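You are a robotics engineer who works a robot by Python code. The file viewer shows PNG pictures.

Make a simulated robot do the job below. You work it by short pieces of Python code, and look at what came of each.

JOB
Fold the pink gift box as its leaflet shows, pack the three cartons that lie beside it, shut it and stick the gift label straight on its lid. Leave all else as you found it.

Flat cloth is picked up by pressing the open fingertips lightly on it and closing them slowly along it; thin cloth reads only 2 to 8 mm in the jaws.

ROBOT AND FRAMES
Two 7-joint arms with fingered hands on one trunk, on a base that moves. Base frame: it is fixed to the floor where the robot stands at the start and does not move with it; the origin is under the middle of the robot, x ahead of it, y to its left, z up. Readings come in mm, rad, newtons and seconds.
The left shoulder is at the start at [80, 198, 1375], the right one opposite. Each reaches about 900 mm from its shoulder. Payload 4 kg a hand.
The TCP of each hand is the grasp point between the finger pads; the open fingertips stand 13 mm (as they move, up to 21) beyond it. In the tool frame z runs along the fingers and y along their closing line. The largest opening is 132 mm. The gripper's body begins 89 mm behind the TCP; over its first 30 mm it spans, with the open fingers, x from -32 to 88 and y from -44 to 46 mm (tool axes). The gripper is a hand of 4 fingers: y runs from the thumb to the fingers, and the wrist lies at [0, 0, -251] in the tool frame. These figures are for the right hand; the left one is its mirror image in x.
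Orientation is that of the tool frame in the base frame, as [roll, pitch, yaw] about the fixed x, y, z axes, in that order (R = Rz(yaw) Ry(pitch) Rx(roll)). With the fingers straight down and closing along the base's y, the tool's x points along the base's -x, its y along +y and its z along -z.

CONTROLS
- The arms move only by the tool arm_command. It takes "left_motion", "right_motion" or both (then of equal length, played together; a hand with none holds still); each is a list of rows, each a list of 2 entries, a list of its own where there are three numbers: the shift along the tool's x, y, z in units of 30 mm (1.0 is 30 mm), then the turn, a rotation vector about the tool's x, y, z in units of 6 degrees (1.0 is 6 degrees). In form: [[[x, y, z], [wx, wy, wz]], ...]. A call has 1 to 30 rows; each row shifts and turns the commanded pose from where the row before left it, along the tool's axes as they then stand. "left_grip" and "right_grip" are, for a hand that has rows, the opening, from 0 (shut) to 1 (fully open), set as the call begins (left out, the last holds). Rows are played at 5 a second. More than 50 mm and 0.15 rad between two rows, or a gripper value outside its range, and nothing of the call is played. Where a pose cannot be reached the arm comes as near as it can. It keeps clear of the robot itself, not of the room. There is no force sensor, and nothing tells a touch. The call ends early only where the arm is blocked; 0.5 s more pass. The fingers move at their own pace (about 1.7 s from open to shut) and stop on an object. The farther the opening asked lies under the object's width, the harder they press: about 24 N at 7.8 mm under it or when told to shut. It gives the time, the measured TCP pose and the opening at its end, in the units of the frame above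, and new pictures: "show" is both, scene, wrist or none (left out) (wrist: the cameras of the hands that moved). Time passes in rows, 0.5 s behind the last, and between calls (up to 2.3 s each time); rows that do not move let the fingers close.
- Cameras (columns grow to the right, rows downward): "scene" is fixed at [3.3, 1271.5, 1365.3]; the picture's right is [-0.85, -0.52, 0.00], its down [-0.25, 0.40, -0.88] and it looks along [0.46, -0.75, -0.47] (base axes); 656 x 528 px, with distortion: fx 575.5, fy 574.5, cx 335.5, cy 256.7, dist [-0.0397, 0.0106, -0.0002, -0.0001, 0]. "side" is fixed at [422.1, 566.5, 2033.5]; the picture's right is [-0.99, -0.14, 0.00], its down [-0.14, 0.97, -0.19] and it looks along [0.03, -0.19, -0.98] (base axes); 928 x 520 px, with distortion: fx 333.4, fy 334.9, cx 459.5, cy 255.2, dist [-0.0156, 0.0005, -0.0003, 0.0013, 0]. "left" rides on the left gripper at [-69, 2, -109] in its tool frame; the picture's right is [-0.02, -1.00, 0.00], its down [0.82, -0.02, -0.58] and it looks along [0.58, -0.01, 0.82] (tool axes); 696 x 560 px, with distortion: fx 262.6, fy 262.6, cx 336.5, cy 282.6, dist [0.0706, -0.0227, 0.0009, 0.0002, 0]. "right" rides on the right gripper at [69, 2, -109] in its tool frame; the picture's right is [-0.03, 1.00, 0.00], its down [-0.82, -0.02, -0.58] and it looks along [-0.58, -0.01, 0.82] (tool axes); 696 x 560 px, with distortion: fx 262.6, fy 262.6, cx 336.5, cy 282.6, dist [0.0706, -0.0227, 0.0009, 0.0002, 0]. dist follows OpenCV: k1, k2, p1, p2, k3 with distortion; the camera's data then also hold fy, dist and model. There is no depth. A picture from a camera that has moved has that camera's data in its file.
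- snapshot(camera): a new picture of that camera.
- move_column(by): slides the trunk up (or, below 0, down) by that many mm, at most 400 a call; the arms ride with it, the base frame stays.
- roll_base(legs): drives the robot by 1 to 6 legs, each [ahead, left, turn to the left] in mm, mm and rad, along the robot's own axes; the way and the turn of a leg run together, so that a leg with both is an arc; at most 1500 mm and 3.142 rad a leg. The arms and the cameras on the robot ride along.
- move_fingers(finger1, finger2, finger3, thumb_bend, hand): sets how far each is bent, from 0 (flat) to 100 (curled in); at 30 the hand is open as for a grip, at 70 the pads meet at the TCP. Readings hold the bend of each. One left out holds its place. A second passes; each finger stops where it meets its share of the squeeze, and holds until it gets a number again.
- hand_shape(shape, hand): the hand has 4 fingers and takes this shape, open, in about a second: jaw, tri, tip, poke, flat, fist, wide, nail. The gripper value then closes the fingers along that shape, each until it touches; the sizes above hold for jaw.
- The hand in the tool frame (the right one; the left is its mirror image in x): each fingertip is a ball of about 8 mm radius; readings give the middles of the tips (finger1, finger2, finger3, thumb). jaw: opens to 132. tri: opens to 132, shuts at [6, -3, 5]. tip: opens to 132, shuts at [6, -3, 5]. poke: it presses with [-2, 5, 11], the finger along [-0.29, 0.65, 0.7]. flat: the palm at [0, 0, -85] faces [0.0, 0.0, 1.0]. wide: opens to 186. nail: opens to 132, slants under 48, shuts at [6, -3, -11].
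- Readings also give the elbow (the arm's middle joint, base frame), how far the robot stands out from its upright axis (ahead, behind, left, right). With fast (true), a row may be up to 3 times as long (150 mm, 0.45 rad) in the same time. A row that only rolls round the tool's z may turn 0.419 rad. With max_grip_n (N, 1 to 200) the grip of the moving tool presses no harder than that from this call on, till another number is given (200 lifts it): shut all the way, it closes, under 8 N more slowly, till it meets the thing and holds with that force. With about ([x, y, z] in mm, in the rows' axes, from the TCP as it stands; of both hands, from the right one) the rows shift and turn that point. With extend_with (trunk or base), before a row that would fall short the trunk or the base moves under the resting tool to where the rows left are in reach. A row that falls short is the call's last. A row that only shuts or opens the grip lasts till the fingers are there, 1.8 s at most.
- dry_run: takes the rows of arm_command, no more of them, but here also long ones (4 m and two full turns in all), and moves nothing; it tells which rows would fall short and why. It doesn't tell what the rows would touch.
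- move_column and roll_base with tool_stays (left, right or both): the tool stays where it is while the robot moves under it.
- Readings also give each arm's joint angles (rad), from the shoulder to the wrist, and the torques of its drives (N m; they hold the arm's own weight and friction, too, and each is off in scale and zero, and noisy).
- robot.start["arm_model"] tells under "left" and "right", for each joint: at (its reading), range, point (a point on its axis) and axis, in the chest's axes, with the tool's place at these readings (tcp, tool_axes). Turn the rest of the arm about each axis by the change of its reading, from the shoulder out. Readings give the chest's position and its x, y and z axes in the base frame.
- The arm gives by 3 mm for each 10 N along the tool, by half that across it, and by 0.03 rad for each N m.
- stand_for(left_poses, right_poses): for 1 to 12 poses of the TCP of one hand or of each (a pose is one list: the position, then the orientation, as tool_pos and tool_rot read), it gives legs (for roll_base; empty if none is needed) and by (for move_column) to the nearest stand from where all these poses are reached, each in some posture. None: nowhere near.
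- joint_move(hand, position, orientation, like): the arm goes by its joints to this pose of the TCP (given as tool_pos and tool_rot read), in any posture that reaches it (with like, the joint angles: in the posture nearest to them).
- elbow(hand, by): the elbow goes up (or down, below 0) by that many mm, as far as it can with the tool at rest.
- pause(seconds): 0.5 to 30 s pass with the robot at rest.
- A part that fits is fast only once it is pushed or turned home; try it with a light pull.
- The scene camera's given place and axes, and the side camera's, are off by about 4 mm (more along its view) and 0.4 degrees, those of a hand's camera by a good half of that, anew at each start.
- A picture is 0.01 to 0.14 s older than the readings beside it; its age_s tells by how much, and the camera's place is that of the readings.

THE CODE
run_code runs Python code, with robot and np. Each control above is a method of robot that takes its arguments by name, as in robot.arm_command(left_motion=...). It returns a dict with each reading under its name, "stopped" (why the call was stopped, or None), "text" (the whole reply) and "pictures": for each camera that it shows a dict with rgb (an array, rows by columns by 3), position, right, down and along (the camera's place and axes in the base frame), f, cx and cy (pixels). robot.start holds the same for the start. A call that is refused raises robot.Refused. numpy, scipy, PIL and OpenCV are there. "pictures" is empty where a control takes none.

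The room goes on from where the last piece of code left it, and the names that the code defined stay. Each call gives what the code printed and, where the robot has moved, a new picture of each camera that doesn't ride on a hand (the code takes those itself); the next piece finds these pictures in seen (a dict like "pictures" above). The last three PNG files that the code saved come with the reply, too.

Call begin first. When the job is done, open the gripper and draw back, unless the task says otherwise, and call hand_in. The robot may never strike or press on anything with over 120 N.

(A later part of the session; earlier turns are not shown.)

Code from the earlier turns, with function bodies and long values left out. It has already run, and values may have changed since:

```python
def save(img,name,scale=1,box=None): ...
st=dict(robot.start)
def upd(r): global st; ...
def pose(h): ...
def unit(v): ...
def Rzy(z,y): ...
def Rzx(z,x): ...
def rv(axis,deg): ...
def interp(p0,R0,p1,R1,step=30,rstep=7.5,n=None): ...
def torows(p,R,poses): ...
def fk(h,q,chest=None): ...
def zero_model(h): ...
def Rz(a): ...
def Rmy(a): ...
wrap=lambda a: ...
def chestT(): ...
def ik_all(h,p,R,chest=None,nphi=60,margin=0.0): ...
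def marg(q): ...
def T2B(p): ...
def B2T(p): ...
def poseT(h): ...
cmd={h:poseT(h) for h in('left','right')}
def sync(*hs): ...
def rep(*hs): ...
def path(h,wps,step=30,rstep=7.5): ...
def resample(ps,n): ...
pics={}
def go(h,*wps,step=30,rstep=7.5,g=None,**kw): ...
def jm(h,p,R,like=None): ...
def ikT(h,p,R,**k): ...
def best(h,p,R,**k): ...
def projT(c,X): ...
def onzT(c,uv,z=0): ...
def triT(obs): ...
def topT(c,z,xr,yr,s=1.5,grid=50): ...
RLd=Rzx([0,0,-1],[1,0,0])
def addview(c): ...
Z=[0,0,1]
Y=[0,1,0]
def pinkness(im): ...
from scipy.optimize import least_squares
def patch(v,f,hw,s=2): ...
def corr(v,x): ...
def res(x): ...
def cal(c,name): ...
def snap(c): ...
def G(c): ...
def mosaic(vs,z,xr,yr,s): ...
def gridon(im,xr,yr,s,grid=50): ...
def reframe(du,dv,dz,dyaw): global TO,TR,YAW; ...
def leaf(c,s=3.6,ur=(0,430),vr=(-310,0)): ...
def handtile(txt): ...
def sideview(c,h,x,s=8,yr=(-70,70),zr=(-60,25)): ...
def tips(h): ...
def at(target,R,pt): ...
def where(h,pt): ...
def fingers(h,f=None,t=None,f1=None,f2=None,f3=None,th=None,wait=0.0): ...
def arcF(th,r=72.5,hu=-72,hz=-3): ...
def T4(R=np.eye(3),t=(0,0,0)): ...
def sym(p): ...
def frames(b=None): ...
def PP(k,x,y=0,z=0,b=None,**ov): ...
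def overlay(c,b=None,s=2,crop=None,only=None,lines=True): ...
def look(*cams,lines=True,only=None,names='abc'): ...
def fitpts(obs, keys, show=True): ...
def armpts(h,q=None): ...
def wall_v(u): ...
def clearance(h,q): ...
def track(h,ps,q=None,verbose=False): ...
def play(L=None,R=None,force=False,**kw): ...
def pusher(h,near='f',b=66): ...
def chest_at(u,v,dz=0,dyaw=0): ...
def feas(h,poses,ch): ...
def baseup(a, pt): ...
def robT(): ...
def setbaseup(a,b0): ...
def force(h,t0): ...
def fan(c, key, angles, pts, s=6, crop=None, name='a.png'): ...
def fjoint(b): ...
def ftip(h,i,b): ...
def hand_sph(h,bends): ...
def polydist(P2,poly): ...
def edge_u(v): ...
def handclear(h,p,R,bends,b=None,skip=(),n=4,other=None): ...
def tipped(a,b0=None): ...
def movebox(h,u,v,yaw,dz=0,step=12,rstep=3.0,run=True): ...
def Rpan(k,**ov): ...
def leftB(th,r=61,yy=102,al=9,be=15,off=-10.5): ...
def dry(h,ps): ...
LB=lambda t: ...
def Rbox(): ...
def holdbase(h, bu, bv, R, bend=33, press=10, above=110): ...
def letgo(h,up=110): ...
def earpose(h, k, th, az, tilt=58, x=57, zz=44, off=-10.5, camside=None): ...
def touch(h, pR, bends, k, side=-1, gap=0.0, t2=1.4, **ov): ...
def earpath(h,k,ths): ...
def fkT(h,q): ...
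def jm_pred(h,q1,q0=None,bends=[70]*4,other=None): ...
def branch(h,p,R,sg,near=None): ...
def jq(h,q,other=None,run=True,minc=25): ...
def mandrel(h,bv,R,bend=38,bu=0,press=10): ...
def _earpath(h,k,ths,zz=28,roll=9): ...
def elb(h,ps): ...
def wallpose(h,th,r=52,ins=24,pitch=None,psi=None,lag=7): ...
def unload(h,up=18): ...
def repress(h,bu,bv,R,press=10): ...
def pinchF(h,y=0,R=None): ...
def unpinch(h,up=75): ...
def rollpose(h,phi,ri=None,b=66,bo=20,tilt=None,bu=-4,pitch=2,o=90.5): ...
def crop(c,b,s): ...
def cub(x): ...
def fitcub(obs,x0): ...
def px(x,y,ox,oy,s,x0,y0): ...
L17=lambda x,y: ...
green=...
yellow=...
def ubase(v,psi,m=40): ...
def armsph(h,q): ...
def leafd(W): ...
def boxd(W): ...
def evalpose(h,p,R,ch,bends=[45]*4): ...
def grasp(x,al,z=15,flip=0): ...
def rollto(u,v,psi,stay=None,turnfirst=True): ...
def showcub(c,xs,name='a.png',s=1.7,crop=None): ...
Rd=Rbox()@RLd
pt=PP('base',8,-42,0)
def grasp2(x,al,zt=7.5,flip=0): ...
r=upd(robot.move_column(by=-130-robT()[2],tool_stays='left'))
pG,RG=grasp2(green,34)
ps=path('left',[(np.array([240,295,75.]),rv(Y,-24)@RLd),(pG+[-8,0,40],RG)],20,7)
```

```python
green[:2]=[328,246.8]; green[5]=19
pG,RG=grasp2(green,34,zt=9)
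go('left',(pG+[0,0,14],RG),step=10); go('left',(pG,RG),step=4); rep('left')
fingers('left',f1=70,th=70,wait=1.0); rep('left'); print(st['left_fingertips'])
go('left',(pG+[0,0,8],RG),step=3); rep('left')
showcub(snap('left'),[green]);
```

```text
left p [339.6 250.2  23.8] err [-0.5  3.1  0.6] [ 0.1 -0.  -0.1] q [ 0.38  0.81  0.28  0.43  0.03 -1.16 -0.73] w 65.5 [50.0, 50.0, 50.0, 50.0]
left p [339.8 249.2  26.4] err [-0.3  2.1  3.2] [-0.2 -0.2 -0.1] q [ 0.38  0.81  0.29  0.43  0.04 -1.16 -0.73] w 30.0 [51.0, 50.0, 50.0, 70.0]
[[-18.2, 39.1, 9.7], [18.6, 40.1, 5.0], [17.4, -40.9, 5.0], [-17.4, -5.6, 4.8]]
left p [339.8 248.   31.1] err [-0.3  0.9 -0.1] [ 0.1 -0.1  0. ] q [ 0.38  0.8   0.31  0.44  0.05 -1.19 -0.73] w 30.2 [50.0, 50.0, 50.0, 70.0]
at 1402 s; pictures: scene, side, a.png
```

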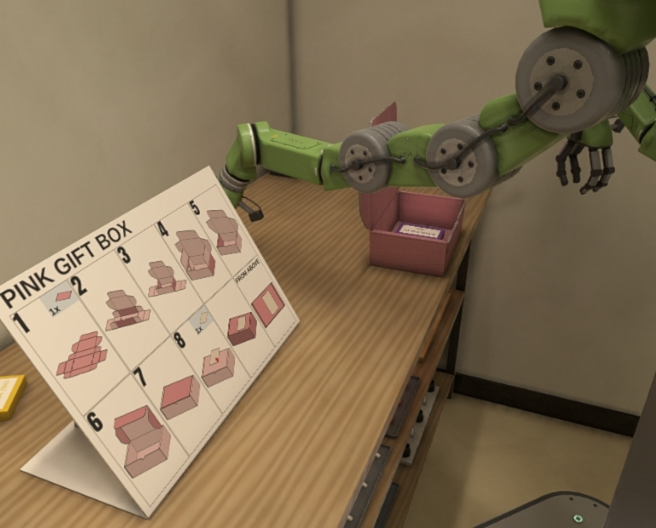

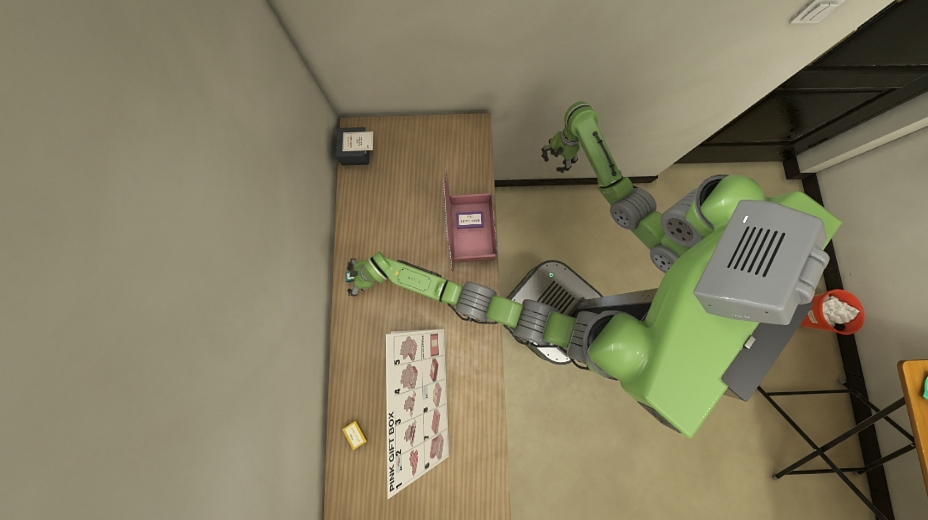

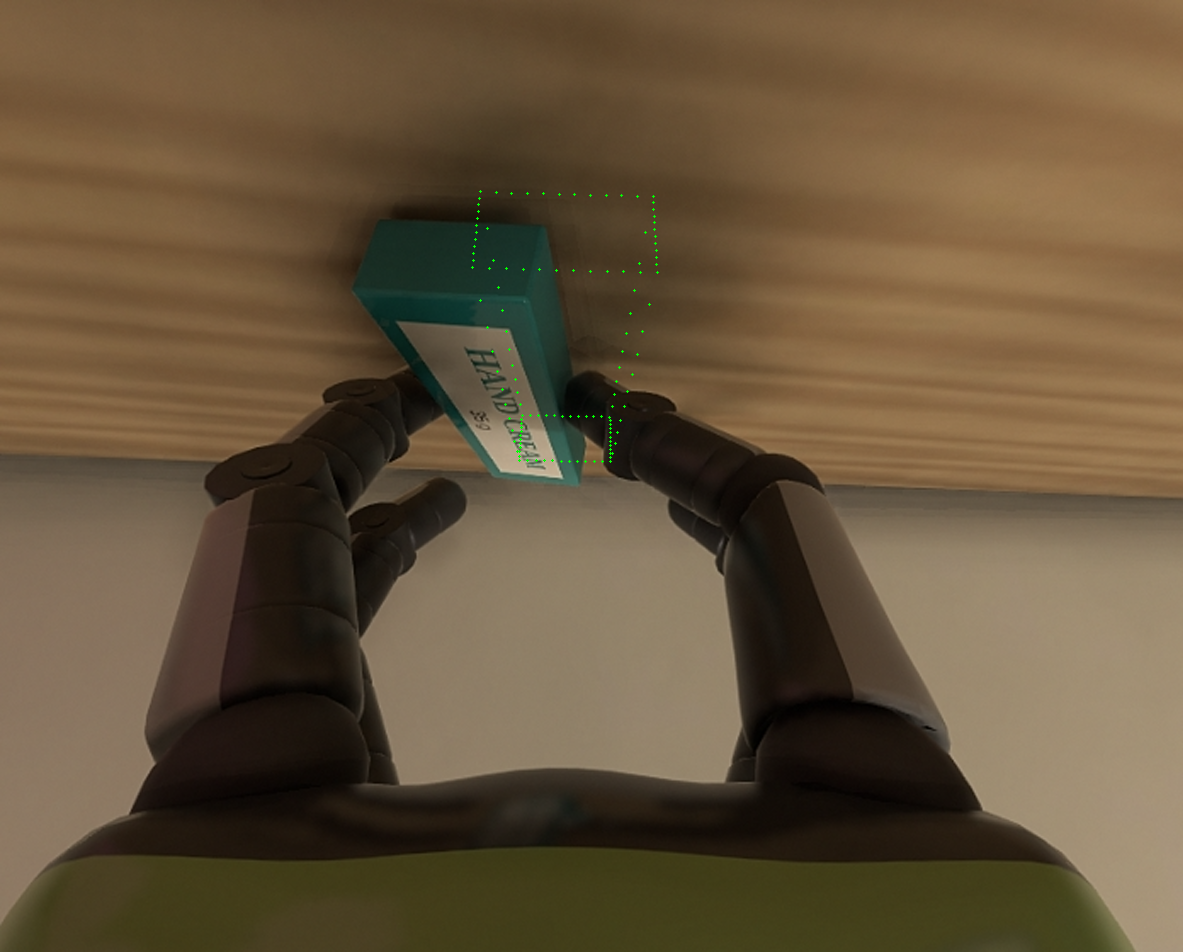

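```python
p,R=cmd['left']
ps=path('left',[(np.array([250,300,p[2]+2]),R),(np.array([135,345,p[2]+2]),R)],14,7)
print([evalpose('left',*x,chestT()) for x in ps[::3]])
play(L=ps); rep('left')
save(snap('left')['rgb'],'b.png',1.2)
p,R=cmd['left']; go('left',(np.array([p[0],p[1],26.5]),R),step=2.5); rep('left')
fingers('left',f1=42,th=50,wait=0.6)
go('left',(np.array([p[0]-10,p[1],70]),R),step=8)
Rv=RLd; go('left',(np.array([p[0]-15,p[1]-15,70]),RLd),step=15,g=0.5); rep('left')
cL=snap('left'); save(cL['rgb'],'a.png',1.7)
```

```text
[(0.37, 104, 38, 615), (0.6, 98, 28, 578), (0.92, 79, 30, 542), (0.79, 61, 30, 504), (1.0, 46, 32, 467), (0.82, 31, 37, 430)]
left p [135.9 345.9  34.1] err [0.9 0.9 0.9] [ 0.1 -0.1 -0.1] q [ 0.41 -0.38  1.    1.3   0.26 -1.64 -0.69] w 30.2 [50.0, 50.0, 50.0, 70.0]
left p [134.6 345.   26.7] err [-0.4  0.   0.2] [ 0.1 -0.1  0. ] q [ 0.4  -0.37  0.99  1.29  0.25 -1.62 -0.69] w 30.2 [50.0, 50.0, 50.0, 70.0]
left p [119.2 330.7  70.7] err [-0.8  0.7  0.7] [-0.3 -0.   0.3] q [ 0.48  0.08  1.22  0.58  0.92 -2.4  -0.35] w 66.4 [50.0, 50.0, 50.0, 50.0]
at 1412 s; pictures: scene, side, b.png, a.png
```

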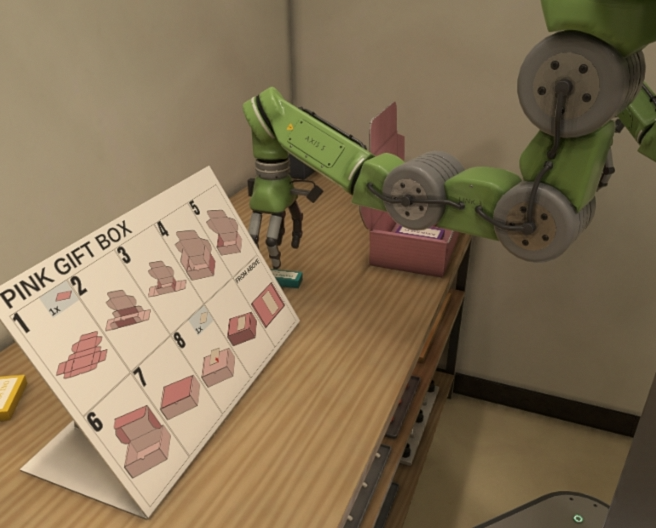

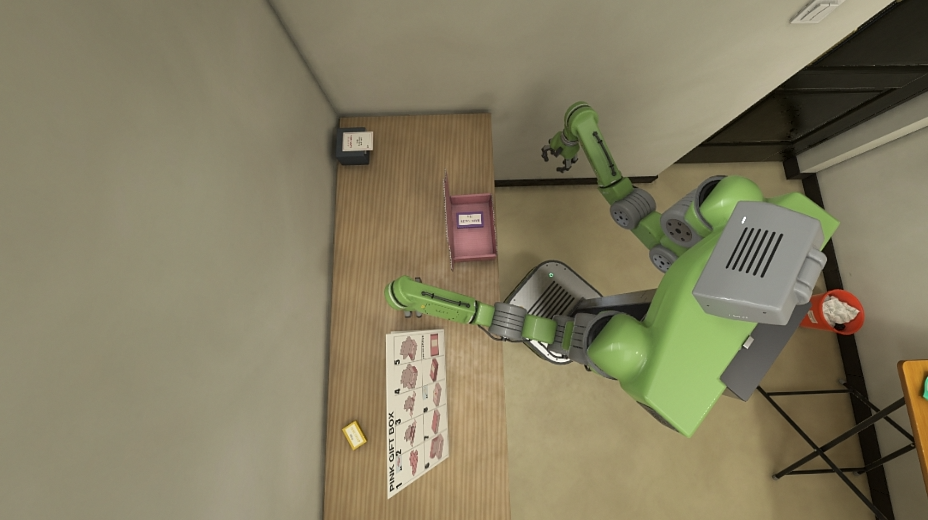

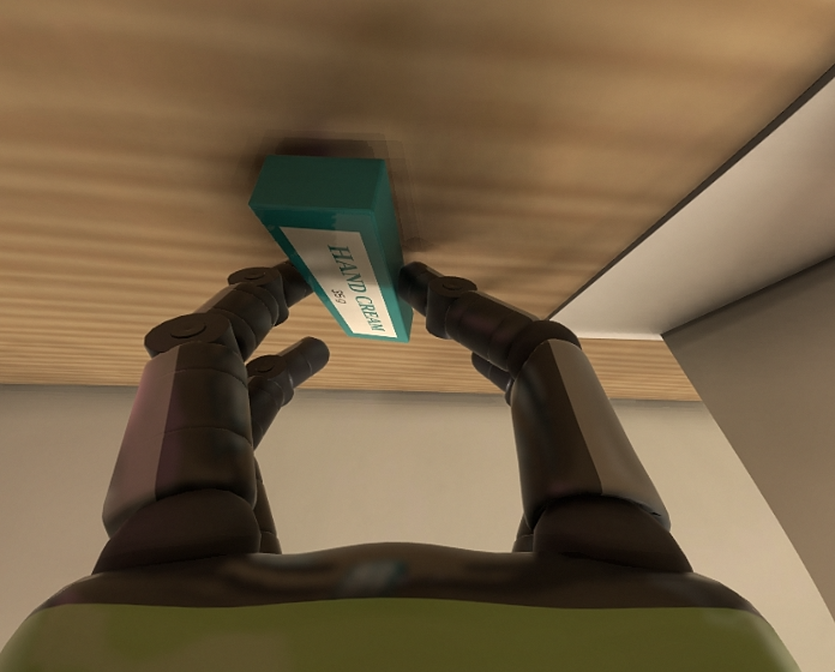

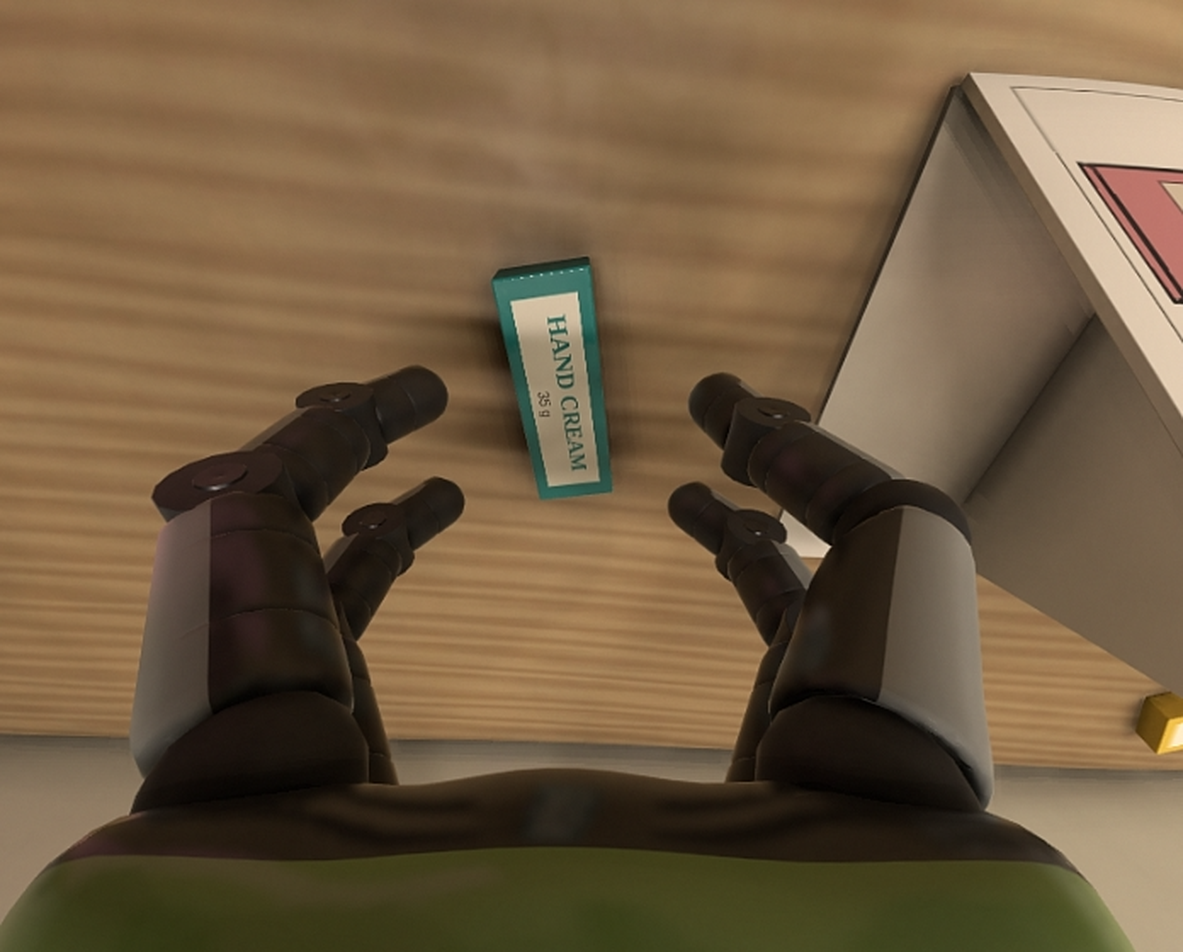

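```python
def refit(c,x,pts):
    f=lambda y:np.ravel([projT(c,cub([*y,*x[3:]])[k])[0]-np.array(L17(*uv)) for k,uv in pts])
    r=least_squares(f,x[:3]); print(r.x.round(1),r.fun.round(1)); return np.array([*r.x,*x[3:]])
green=refit(cL,np.array([120,330,8,89,34,19.]),[((-1,-1,1),(492,280)),((-1,1,1),(591,264)),((1,1,1),(611,491)),((1,-1,1),(539,499))])
pg,Rg=grasp(green,0,z=15)
go('left',(pg+[0,0,25],Rg),step=12); go('left',(pg,Rg),step=4); rep('left')
play(L=[cmd['left']]*6,lg=0,max_grip_n=12); rep('left'); print(st['left_fingertips'])
go('left',(pg+[0,0,20],Rg),step=5); go('left',(np.array([110,345,95.]),RLd),step=15); rep('left')
save(snap('left')['rgb'],'a.png',1.2)
```

```text
[123.7 326.    9. ] [ 0.   1.8  0.3  3.1  0.4 -4.3 -0.8 -4.6]
left p [123.6 326.4  14.1] err [-0.1  0.4 -0.9] [ 0.1 -0.  -0.2] q [ 0.47  0.1   1.07  0.6   0.78 -2.21 -0.32] w 66.4 [50.0, 50.0, 50.0, 50.0]
left p [123.6 326.5  14.2] err [-0.1  0.5 -0.8] [ 0.1 -0.  -0.2] q [ 0.47  0.1   1.07  0.6   0.78 -2.21 -0.32] w 29.6 [61.0, 61.0, 62.0, 61.0]
[[-17.9, 22.6, 4.8], [18.5, 23.8, 4.8], [18.4, -22.0, 4.9], [-17.6, -20.6, 4.7]]
left p [111.6 345.4  94.3] err [ 1.6  0.4 -0.7] [-0.1 -0.2  0.2] q [ 0.5   0.01  1.36  0.55  0.97 -2.48 -0.31] w 29.6 [61.0, 61.0, 62.0, 61.0]
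at 1420 s; pictures: scene, side, a.png
```

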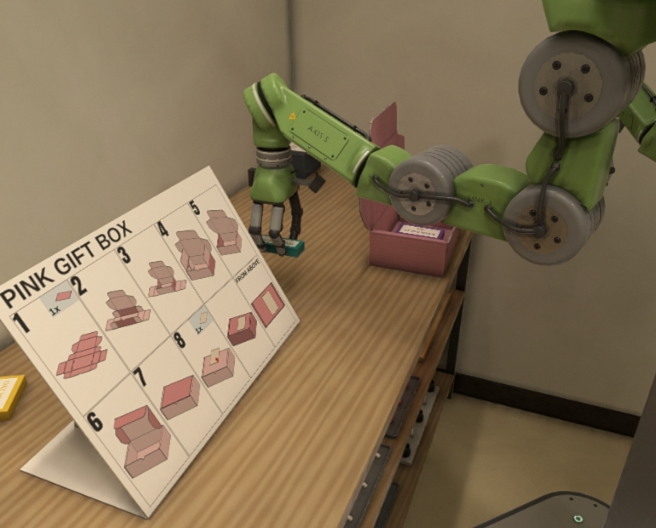

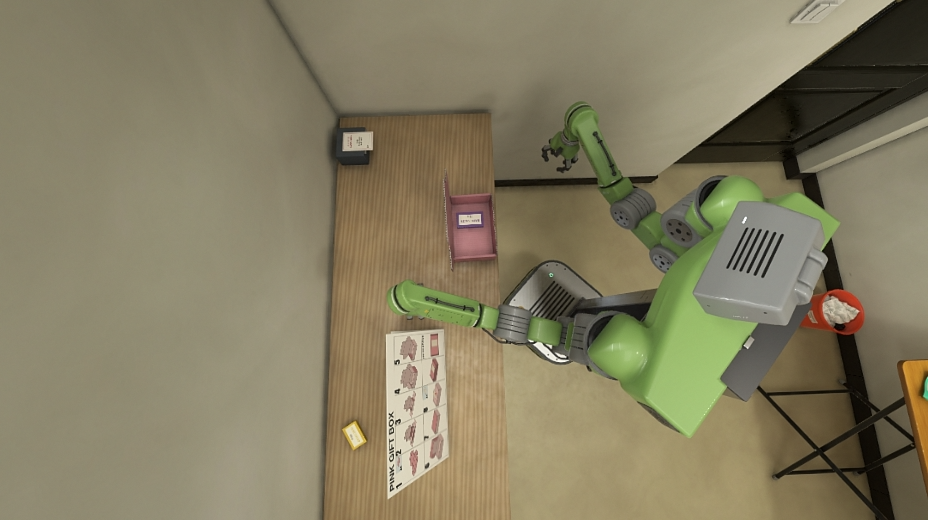

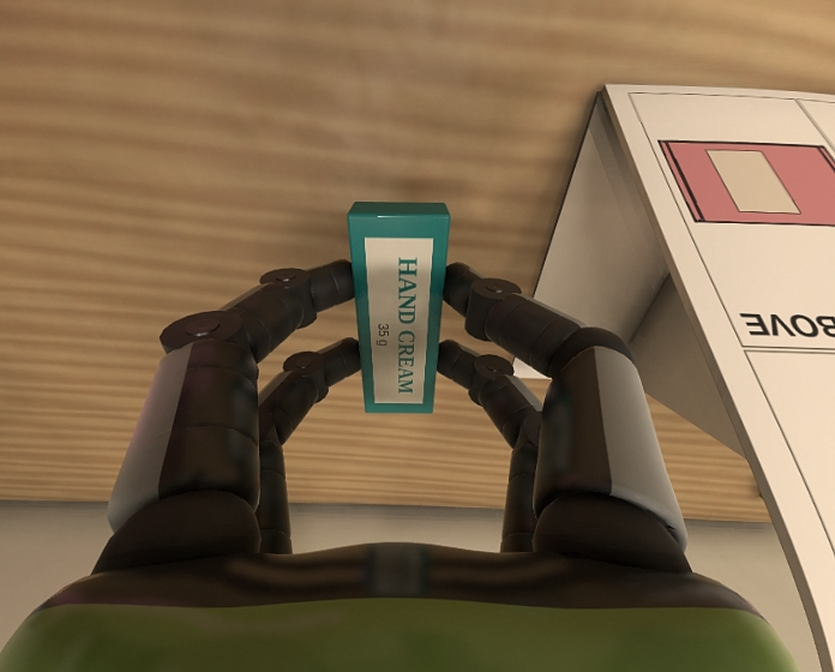

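```python
r=upd(robot.move_column(by=55,tool_stays='left')); sync()
go('left',(np.array([40,360,110.]),RLd),step=20)
rollto(-625,300,-25,'left',turnfirst=False); rep()
Rm=Rbox()@rv(Z,-90)@RLd; pt=PP('base',16,40,0)
ps=path('left',[(np.array([-100,350,115.]),RLd),(np.array([-110,260,120.]),rv(Z,-45)@RLd),(PP('base',-8,50,115),Rm),(pt+[-8,0,90],Rm),(pt+[0,0,35],Rm)],22,7)
print([handclear('left',*x,[61]*4,n=1,other=(*poseT('right'),[58]*4))[0] for x in ps]); print(np.array(elb('left',ps)))
play(L=ps); rep('left')
go('left',(pt+[0,0,18],Rm),step=4); rep('left')
look('left','side')
```

```text
None (array([-624.2,  301.9]), np.float64(-24.5), -77.70000000000005)
left p [ 40.6 361.4 110. ] err [0. 0. 0.] [0. 0. 0.] q [ 0.27  0.24  1.06  0.54  0.85 -2.31 -0.56] w 29.6 [61.0, 61.0, 62.0, 61.0]
right p [-316.3 -144.6  166.6] err [0. 0. 0.] [0. 0. 0.] q [ 0.21 -0.43  1.69  0.76  1.14 -2.68 -2.21] w 40.4 [58.0, 58.0, 58.0, 58.0]
[(46, 'dL', 'f0l1'), (42, 'dL', 'f0l1'), (42, 'dL', 'f1l1'), (39, 'dL', 'f1l1'), (43, 'dL', 'f1l1'), (54, 'dL', 'f1l1'), (69, 'dL', 'f1l1'), (69, 'dL', 'f1l1'), (71, 'dL', 'f1l1'), (68, 'dL', 'brk'), (63, 'dL', 'brk'), (57, 'oL', 'f1l2'), (48, 'oL', 'tip1'), (40, 'oL', 'tip1'), (31, 'sL', 'tip1'), (29, 'sL', 'tip1'), (28, 'sL', 'tip2'), (27, 'sL', 'tip0'), (26, 'sL', 'tip3'), (29, 'lid', 'f2l1'), (30, 'lid', 'f2l1'), (21, 'lid', 'f2l1'), (13, 'lid', 'f2l1'), (9, 'lid', 'f2l1'), (6, 'lid', 'f2l1'), (2, 'lid', 'f2l1')]
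[ 0.13  0.02 -0.1  -0.21 -0.33 -0.45 -0.5  -0.49 -0.48 -0.46 -0.45 -0.42 -0.4  -0.38 -0.32 -0.27 -0.21 -0.14 -0.08 -0.01  0.06  0.14  0.22  0.19
  0.18  0.18]
left p [-81.4 124.   34.7] err [ 0.6 -1.  -0.3] [-0.  -0.  -0.1] q [-0.26  0.24  0.72  0.84  0.8  -2.24 -1.65] w 30.2 [62.0, 62.0, 62.0, 61.0]
left p [-82.1 124.   18.9] err [-0.1 -1.   0.9] [ 0.1 -0.  -0.1] q [-0.26  0.24  0.67  0.84  0.76 -2.18 -1.69] w 30.1 [62.0, 62.0, 62.0, 61.0]
at 1437 s; pictures: scene, side, a.png, b.png
```

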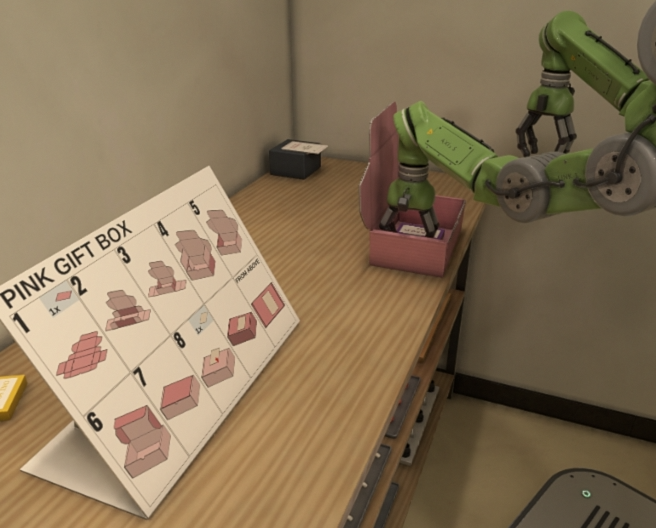

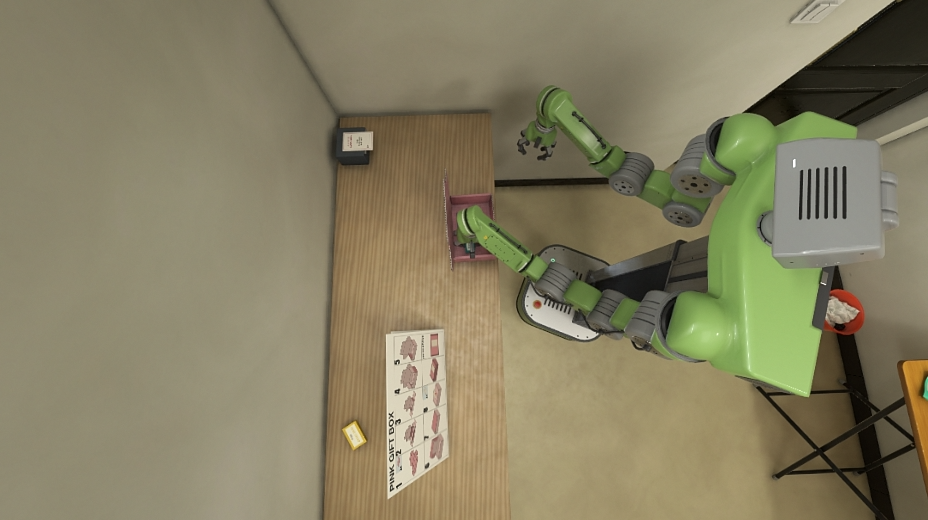

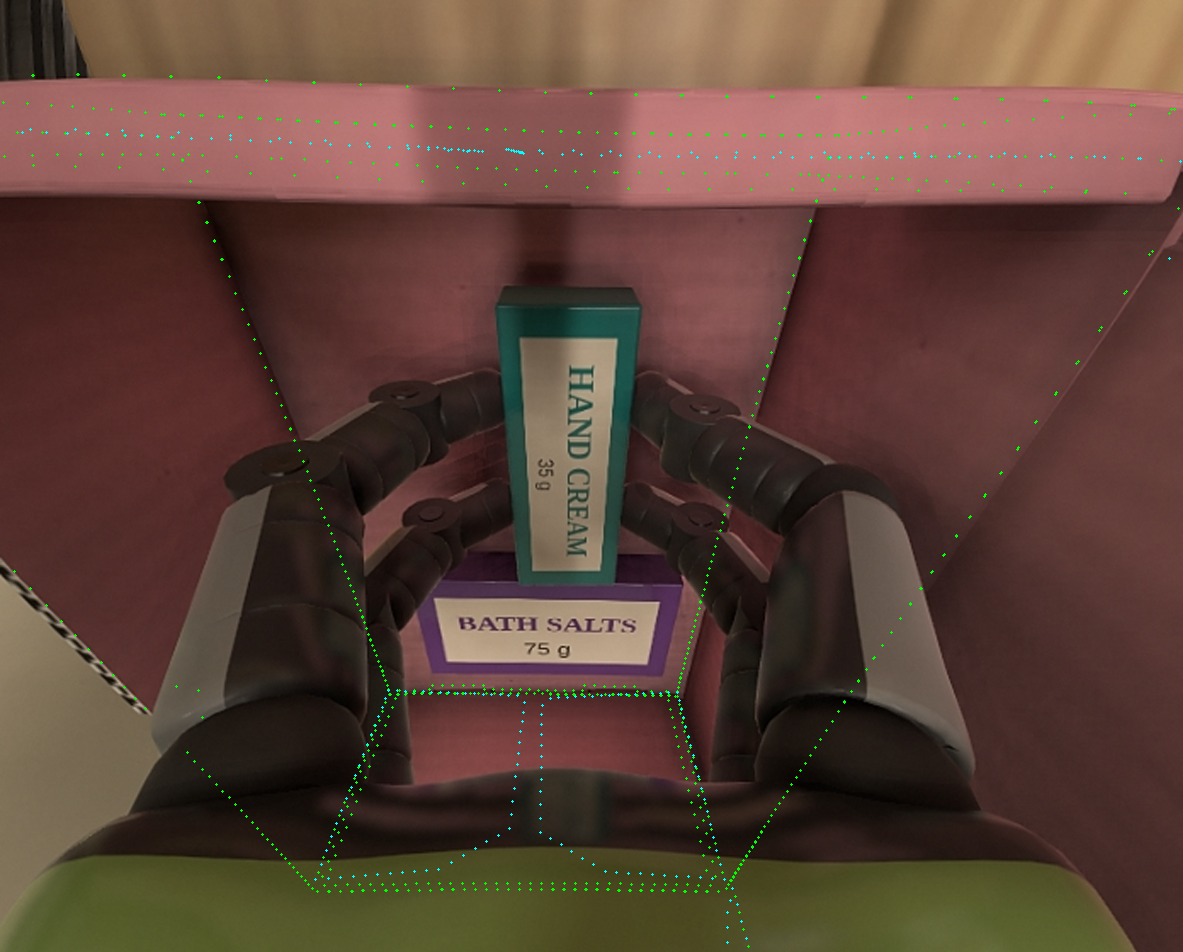

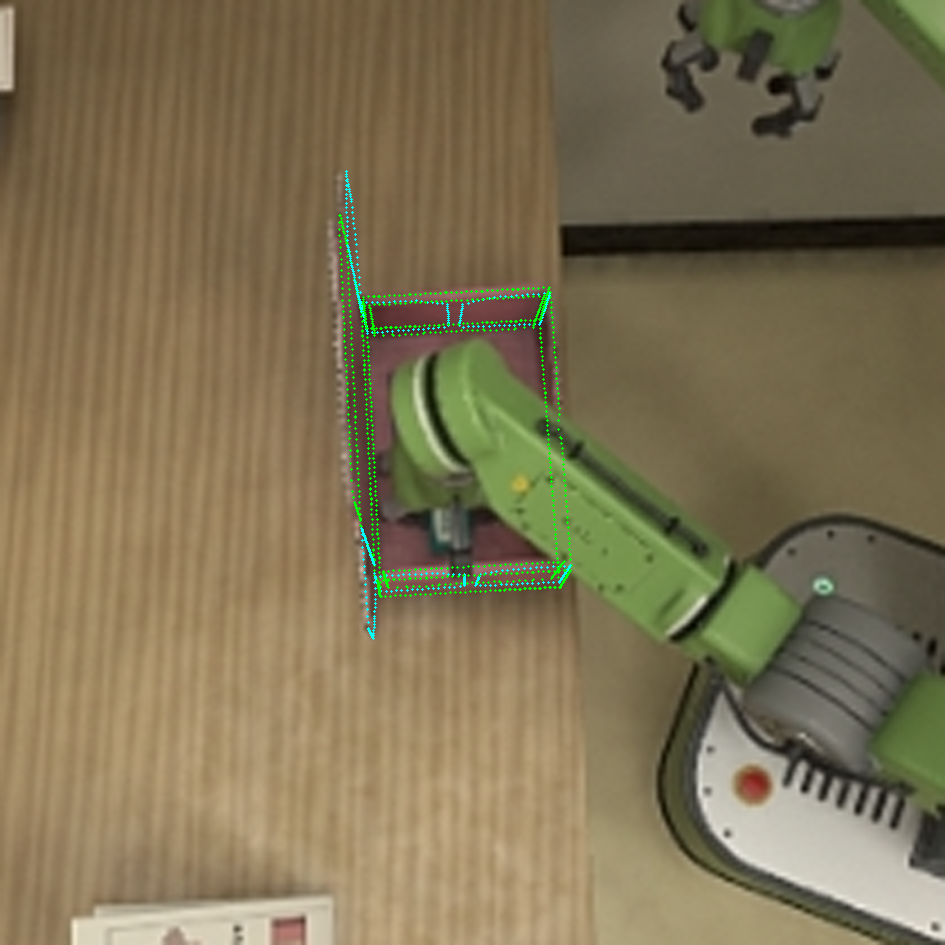

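```python
go('left',(pt+[0,0,16.5],Rm),step=2)
fingers('left',53,60,wait=0.4)
go('left',(pt+[-1,0,42],Rm),step=5); 
go('left',(PP('base',-5,40,42),Rm),step=8); play(L=[cmd['left']]*4,lg=0); 
go('left',(PP('base',-29,40,40),Rm),step=8); go('left',(PP('base',-29,40,18),Rm),step=5); rep('left')
go('left',(PP('base',17,40,18),Rm),step=4); rep('left')
go('left',(PP('base',0,40,20),Rm),step=6); go('left',(PP('base',-8,45,115),Rm),step=15)
look('left','side')
```

```text
Traceback (most recent call last):
  File "code150", line 3, in <module>
    fingers('left',53,60,wait=0.4)
    ~~~~~~~^^^^^^^^^^^^^^^^^^^^^^^
  File "code23", line 10, in fingers
    if wait: r=upd(robot.pause(seconds=wait))
                   ~~~~~~~~~~~^^^^^^^^^^^^^^
Refused: 0.4 is not a number from 0.5 to 30
at 1438 s; pictures: scene, side
```

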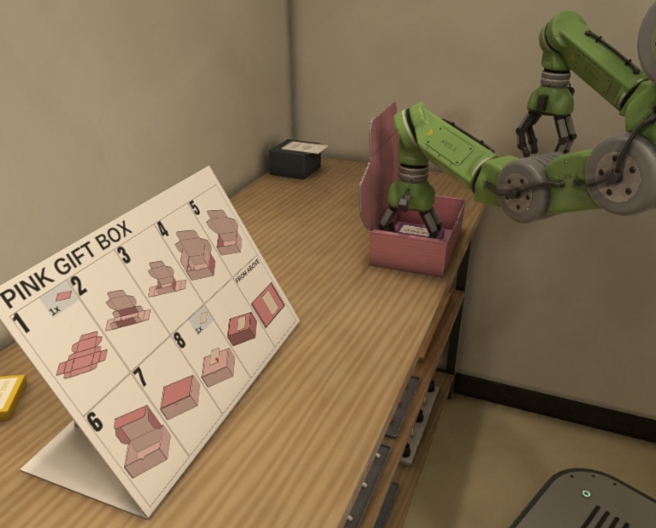

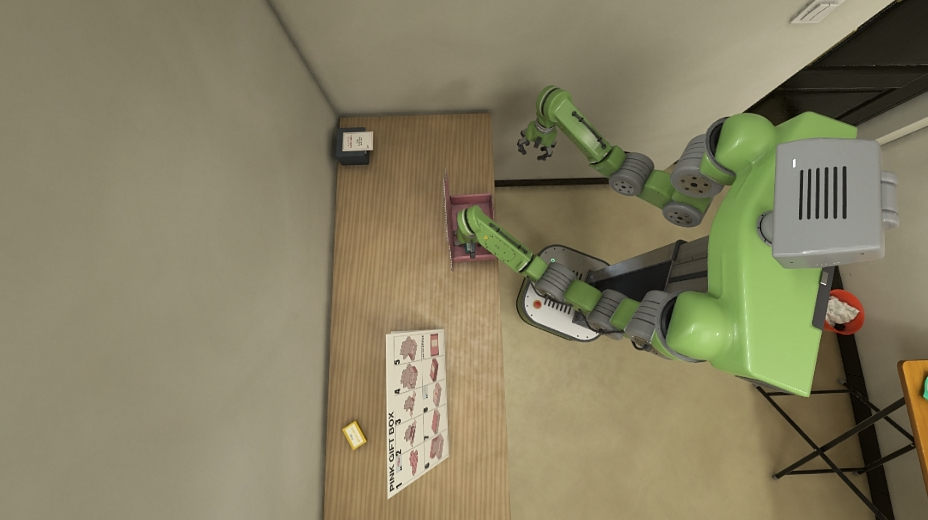

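```python
rep('left')
print([handclear('left',PP('base',u,40,18),Rm,[70]*4,n=2,skip=('base','table')) for u in (-25,17)])
go('left',(pt+[-1,0,42],Rm),step=5); 
go('left',(PP('base',-5,40,42),Rm),step=8); play(L=[cmd['left']]*4,lg=0); 
go('left',(PP('base',-24,40,40),Rm),step=8); go('left',(PP('base',-24,40,19),Rm),step=5); rep('left')
go('left',(PP('base',18,40,19),Rm),step=4); rep('left')
go('left',(PP('base',0,40,21),Rm),step=6); go('left',(PP('base',-8,45,115),Rm),step=15)
look('left','side')
```

```text
left p [-83.8 125.   18.9] err [-1.8  0.   2.4] [ 0.1 -0.1 -0.1] q [-0.26  0.24  0.67  0.84  0.76 -2.17 -1.69] w 44.4 [54.0, 54.0, 60.0, 60.0]
[[(0, 'F', 'f0l1'), (35, 'sL', 'cam')], [(7, 'tuck', 'wrist'), (9, 'B', 'f2l1')]]
left p [-121.3  125.3   20.1] err [0.7 0.3 1.1] [ 0.1 -0.1 -0.1] q [-0.31  0.08  0.79  0.9   0.78 -2.21 -1.62] w 0.1 [70.0, 71.0, 72.0, 70.0]
left p [-79.5 125.3  20.2] err [0.5 0.3 1.2] [-0.  -0.1 -0.1] q [-0.26  0.24  0.69  0.8   0.74 -2.14 -1.72] w 0.1 [70.0, 71.0, 72.0, 70.0]
at 1451 s; pictures: scene, side, a.png, b.png
```

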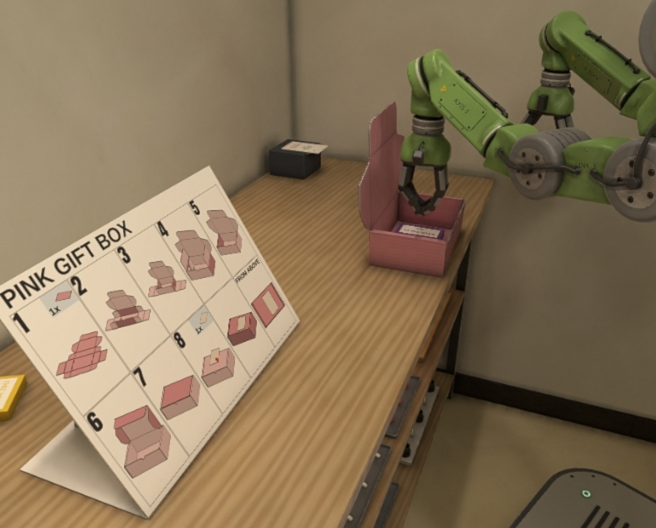

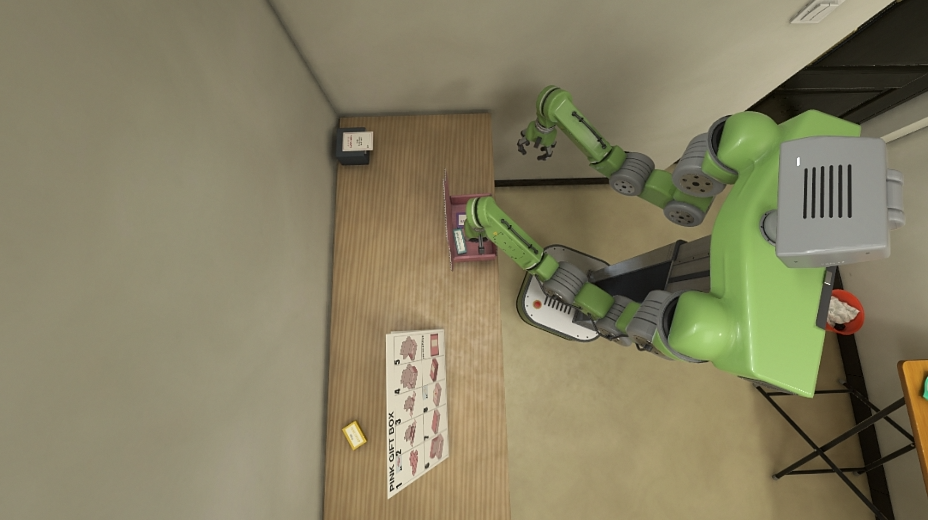

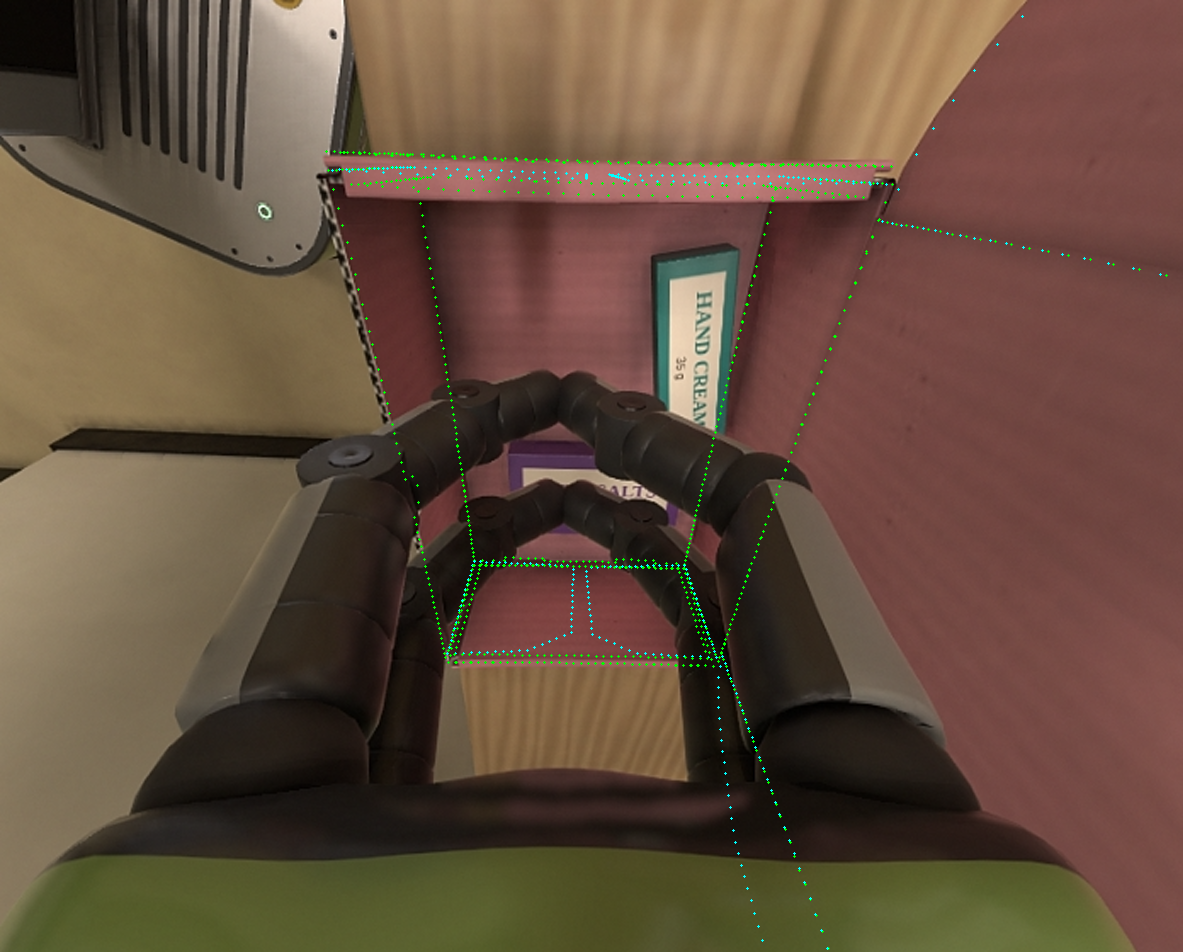

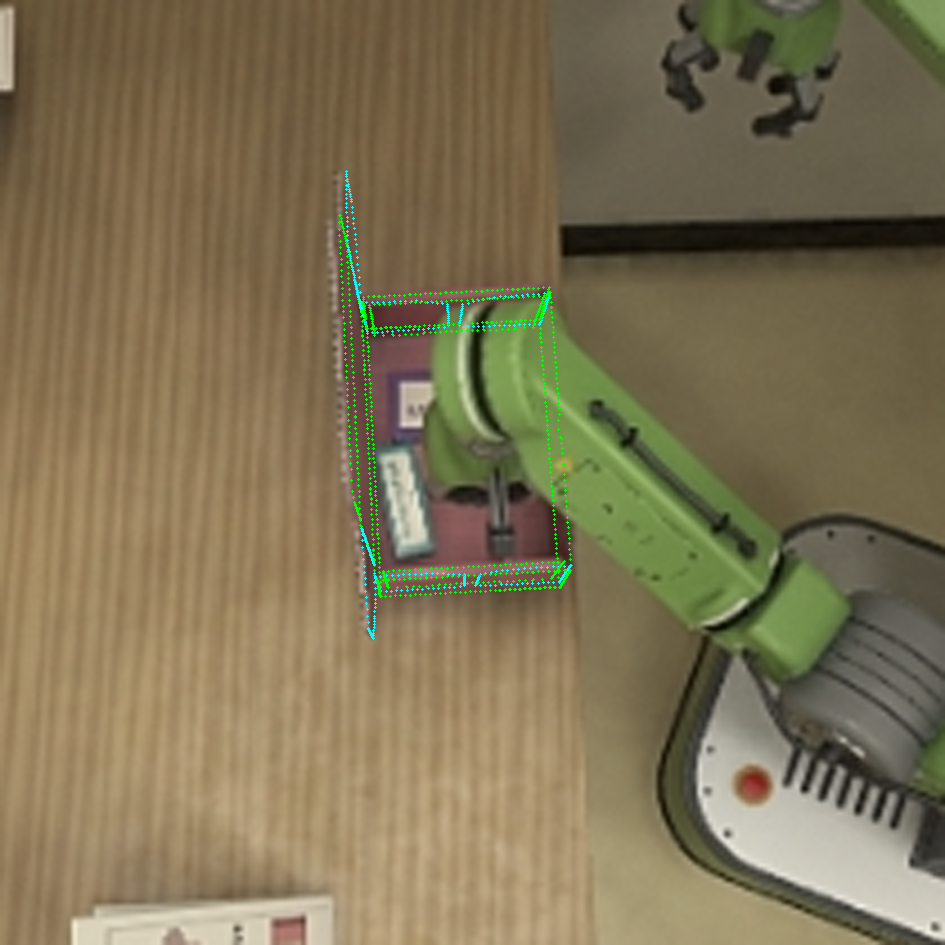

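```python
go('left',(PP('base',-8,55,50),Rm),step=15); go('left',(PP('base',-5,55,19),Rm),step=8)
go('left',(PP('base',19,55,19),Rm),step=4); rep('left')
go('left',(PP('base',0,55,21),Rm),step=6); go('left',(PP('base',-8,55,115),Rm),step=15)
look('side')
print(onzT(snap('side'),(508,519),-2),onzT(pics['side'],(325,519),-2))
for psi in (-50,-65,-80):
  for v in (1000,1080,1160):
    for dz in (-130,-200):
      ch=chest_at(ubase(v,psi),v,dz,psi)
      print(psi,v,dz,round(ubase(v,psi)),[evalpose('left',*grasp2(yellow,al,zt=10),ch) for al in (35,42,50)])
```

```text
left p [-79.7 140.9  20.1] err [-0.7  0.9  1.1] [-0.  -0.1 -0.2] q [-0.23  0.19  0.73  0.81  0.74 -2.15 -1.74] w 0.1 [70.0, 71.0, 72.0, 70.0]
[-156.18 1065.1    -2.  ] [ 448.33 1035.77   -2.  ]
-50 1000 -130 -519 [None, (0.14, 8, 575, 645), (0.44, 22, 577, 636)]
-50 1000 -200 -519 [(0.29, -5, 573, 637), (0.52, 7, 575, 623), (0.65, 22, 577, 612)]
-50 1080 -130 -517 [None, None, None]
-50 1080 -200 -517 [None, (0.2, 14, 575, 646), (0.43, 29, 577, 632)]
-50 1160 -130 -515 [None, None, None]
-50 1160 -200 -515 [None, None, None]
-65 1000 -130 -503 [(0.46, -12, 573, 619), (0.49, 3, 575, 609), (0.6, 17, 577, 603)]
-65 1000 -200 -503 [(0.65, -13, 573, 599), (0.75, 3, 575, 587), (0.69, 17, 577, 577)]
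-65 1080 -130 -501 [(0.25, 0, 573, 638), (0.51, 10, 575, 626), (0.57, 25, 577, 617)]
-65 1080 -200 -501 [(0.49, 0, 573, 618), (0.48, 9, 575, 603), (0.55, 25, 577, 591)]
-65 1160 -130 -499 [None, None, (0.36, 31, 577, 640)]
-65 1160 -200 -499 [None, (0.29, 16, 575, 630), (0.54, 31, 577, 616)]
-80 1000 -130 -474 [(0.59, -22, 573, 588), (0.56, -4, 575, 580), (0.51, 12, 577, 576)]
-80 1000 -200 -474 [(0.59, -22, 573, 566), (0.56, -4, 575, 556), (0.51, 12, 577, 549)]
-80 1080 -130 -472 [(0.66, -7, 573, 600), (0.7, 5, 575, 590), (0.56, 20, 577, 583)]
-80 1080 -200 -472 [(0.68, -8, 573, 579), (0.7, 5, 575, 566), (0.67, 20, 577, 556)]
-80 1160 -130 -470 [(0.49, 6, 573, 623), (0.49, 13, 575, 610), (0.58, 28, 577, 600)]
-80 1160 -200 -470 [(0.54, 5, 573, 603), (0.74, 12, 575, 587), (0.75, 27, 577, 574)]
at 1458 s; pictures: scene, side, a.png
```

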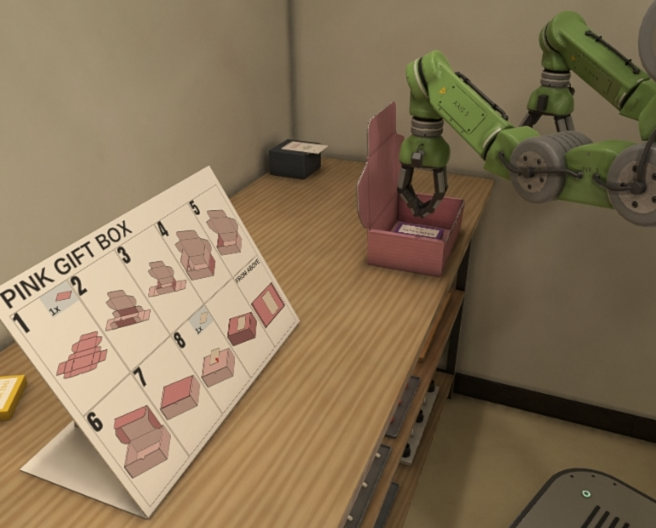

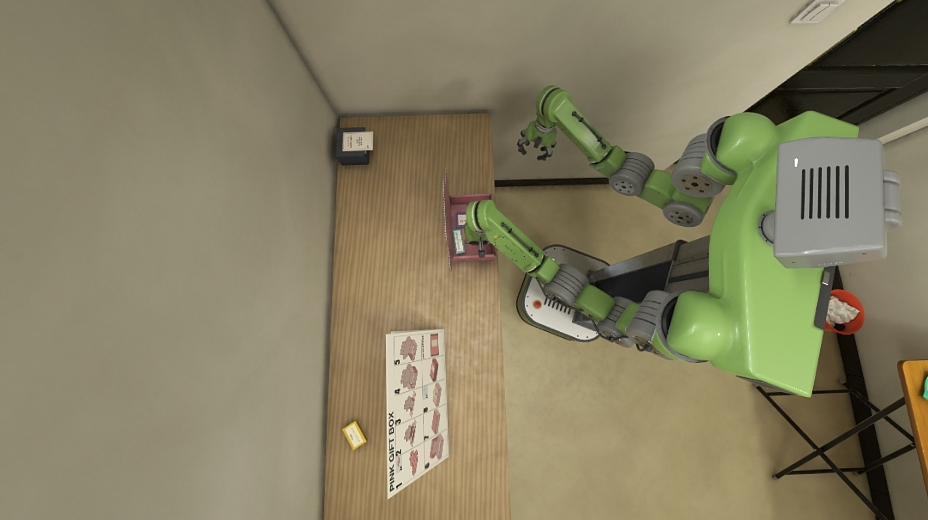

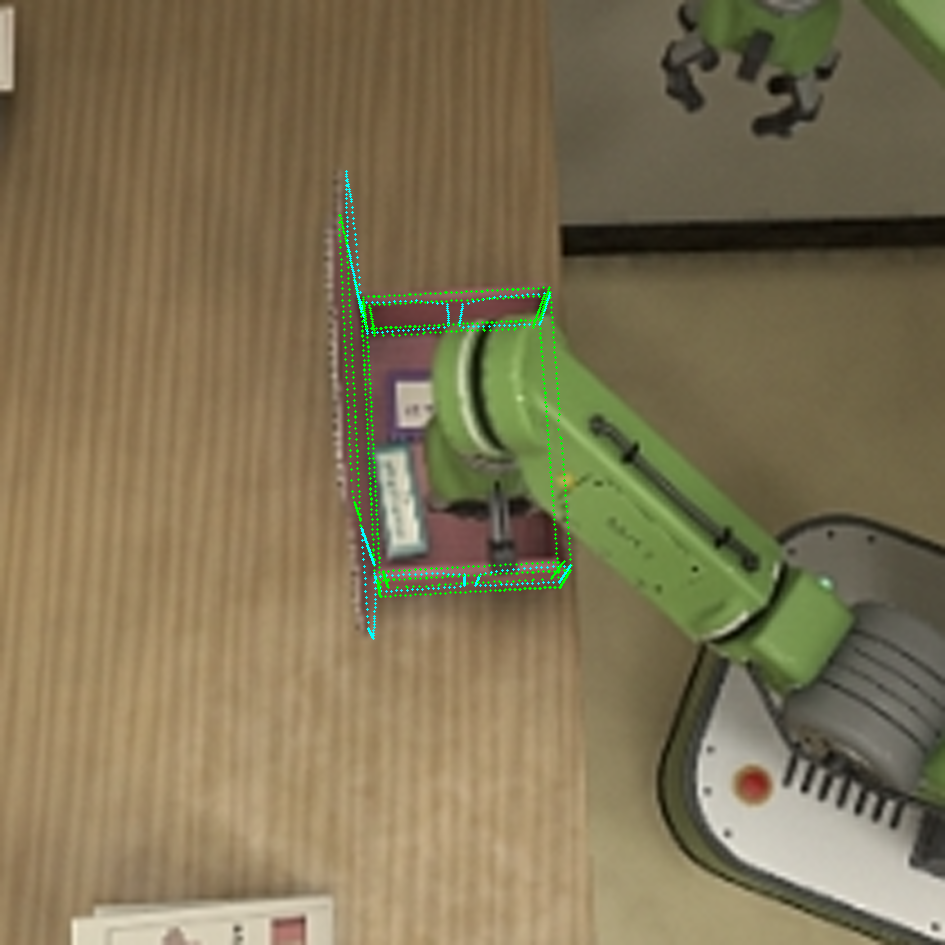

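```python
rollto(-810,302,-24.5); rep()
rollto(-810,950,-24.5); rep()
save(snap('left')['rgb'],'a.png',1.2); save(snap('right')['rgb'],'b.png',1.2)
```

```text
None (array([-809.7,  299. ]), np.float64(-24.7), -81.0)
left p [-287.5  140.8  112.2] err [0. 0. 0.] [0. 0. 0.] q [-0.27  0.05  1.1   0.78  1.   -2.52 -1.44] w 0.1 [70.0, 71.0, 72.0, 70.0]
right p [-498.9 -146.1  164.8] err [0. 0. 0.] [0. 0. 0.] q [ 0.2  -0.42  1.67  0.76  1.16 -2.7  -2.19] w 40.4 [58.0, 58.0, 58.0, 58.0]
None (array([-807.5,  949.4]), np.float64(-24.6), -79.70000000000005)
left p [-288.7  790.9  113.2] err [0. 0. 0.] [0. 0. 0.] q [-0.27  0.05  1.11  0.79  1.   -2.52 -1.44] w 0.1 [70.0, 71.0, 72.0, 70.0]
right p [-498.   503.2  164.4] err [0. 0. 0.] [0. 0. 0.] q [ 0.2  -0.42  1.67  0.77  1.16 -2.7  -2.19] w 40.4 [58.0, 58.0, 58.0, 58.0]
at 1464 s; pictures: scene, side, a.png, b.png
```

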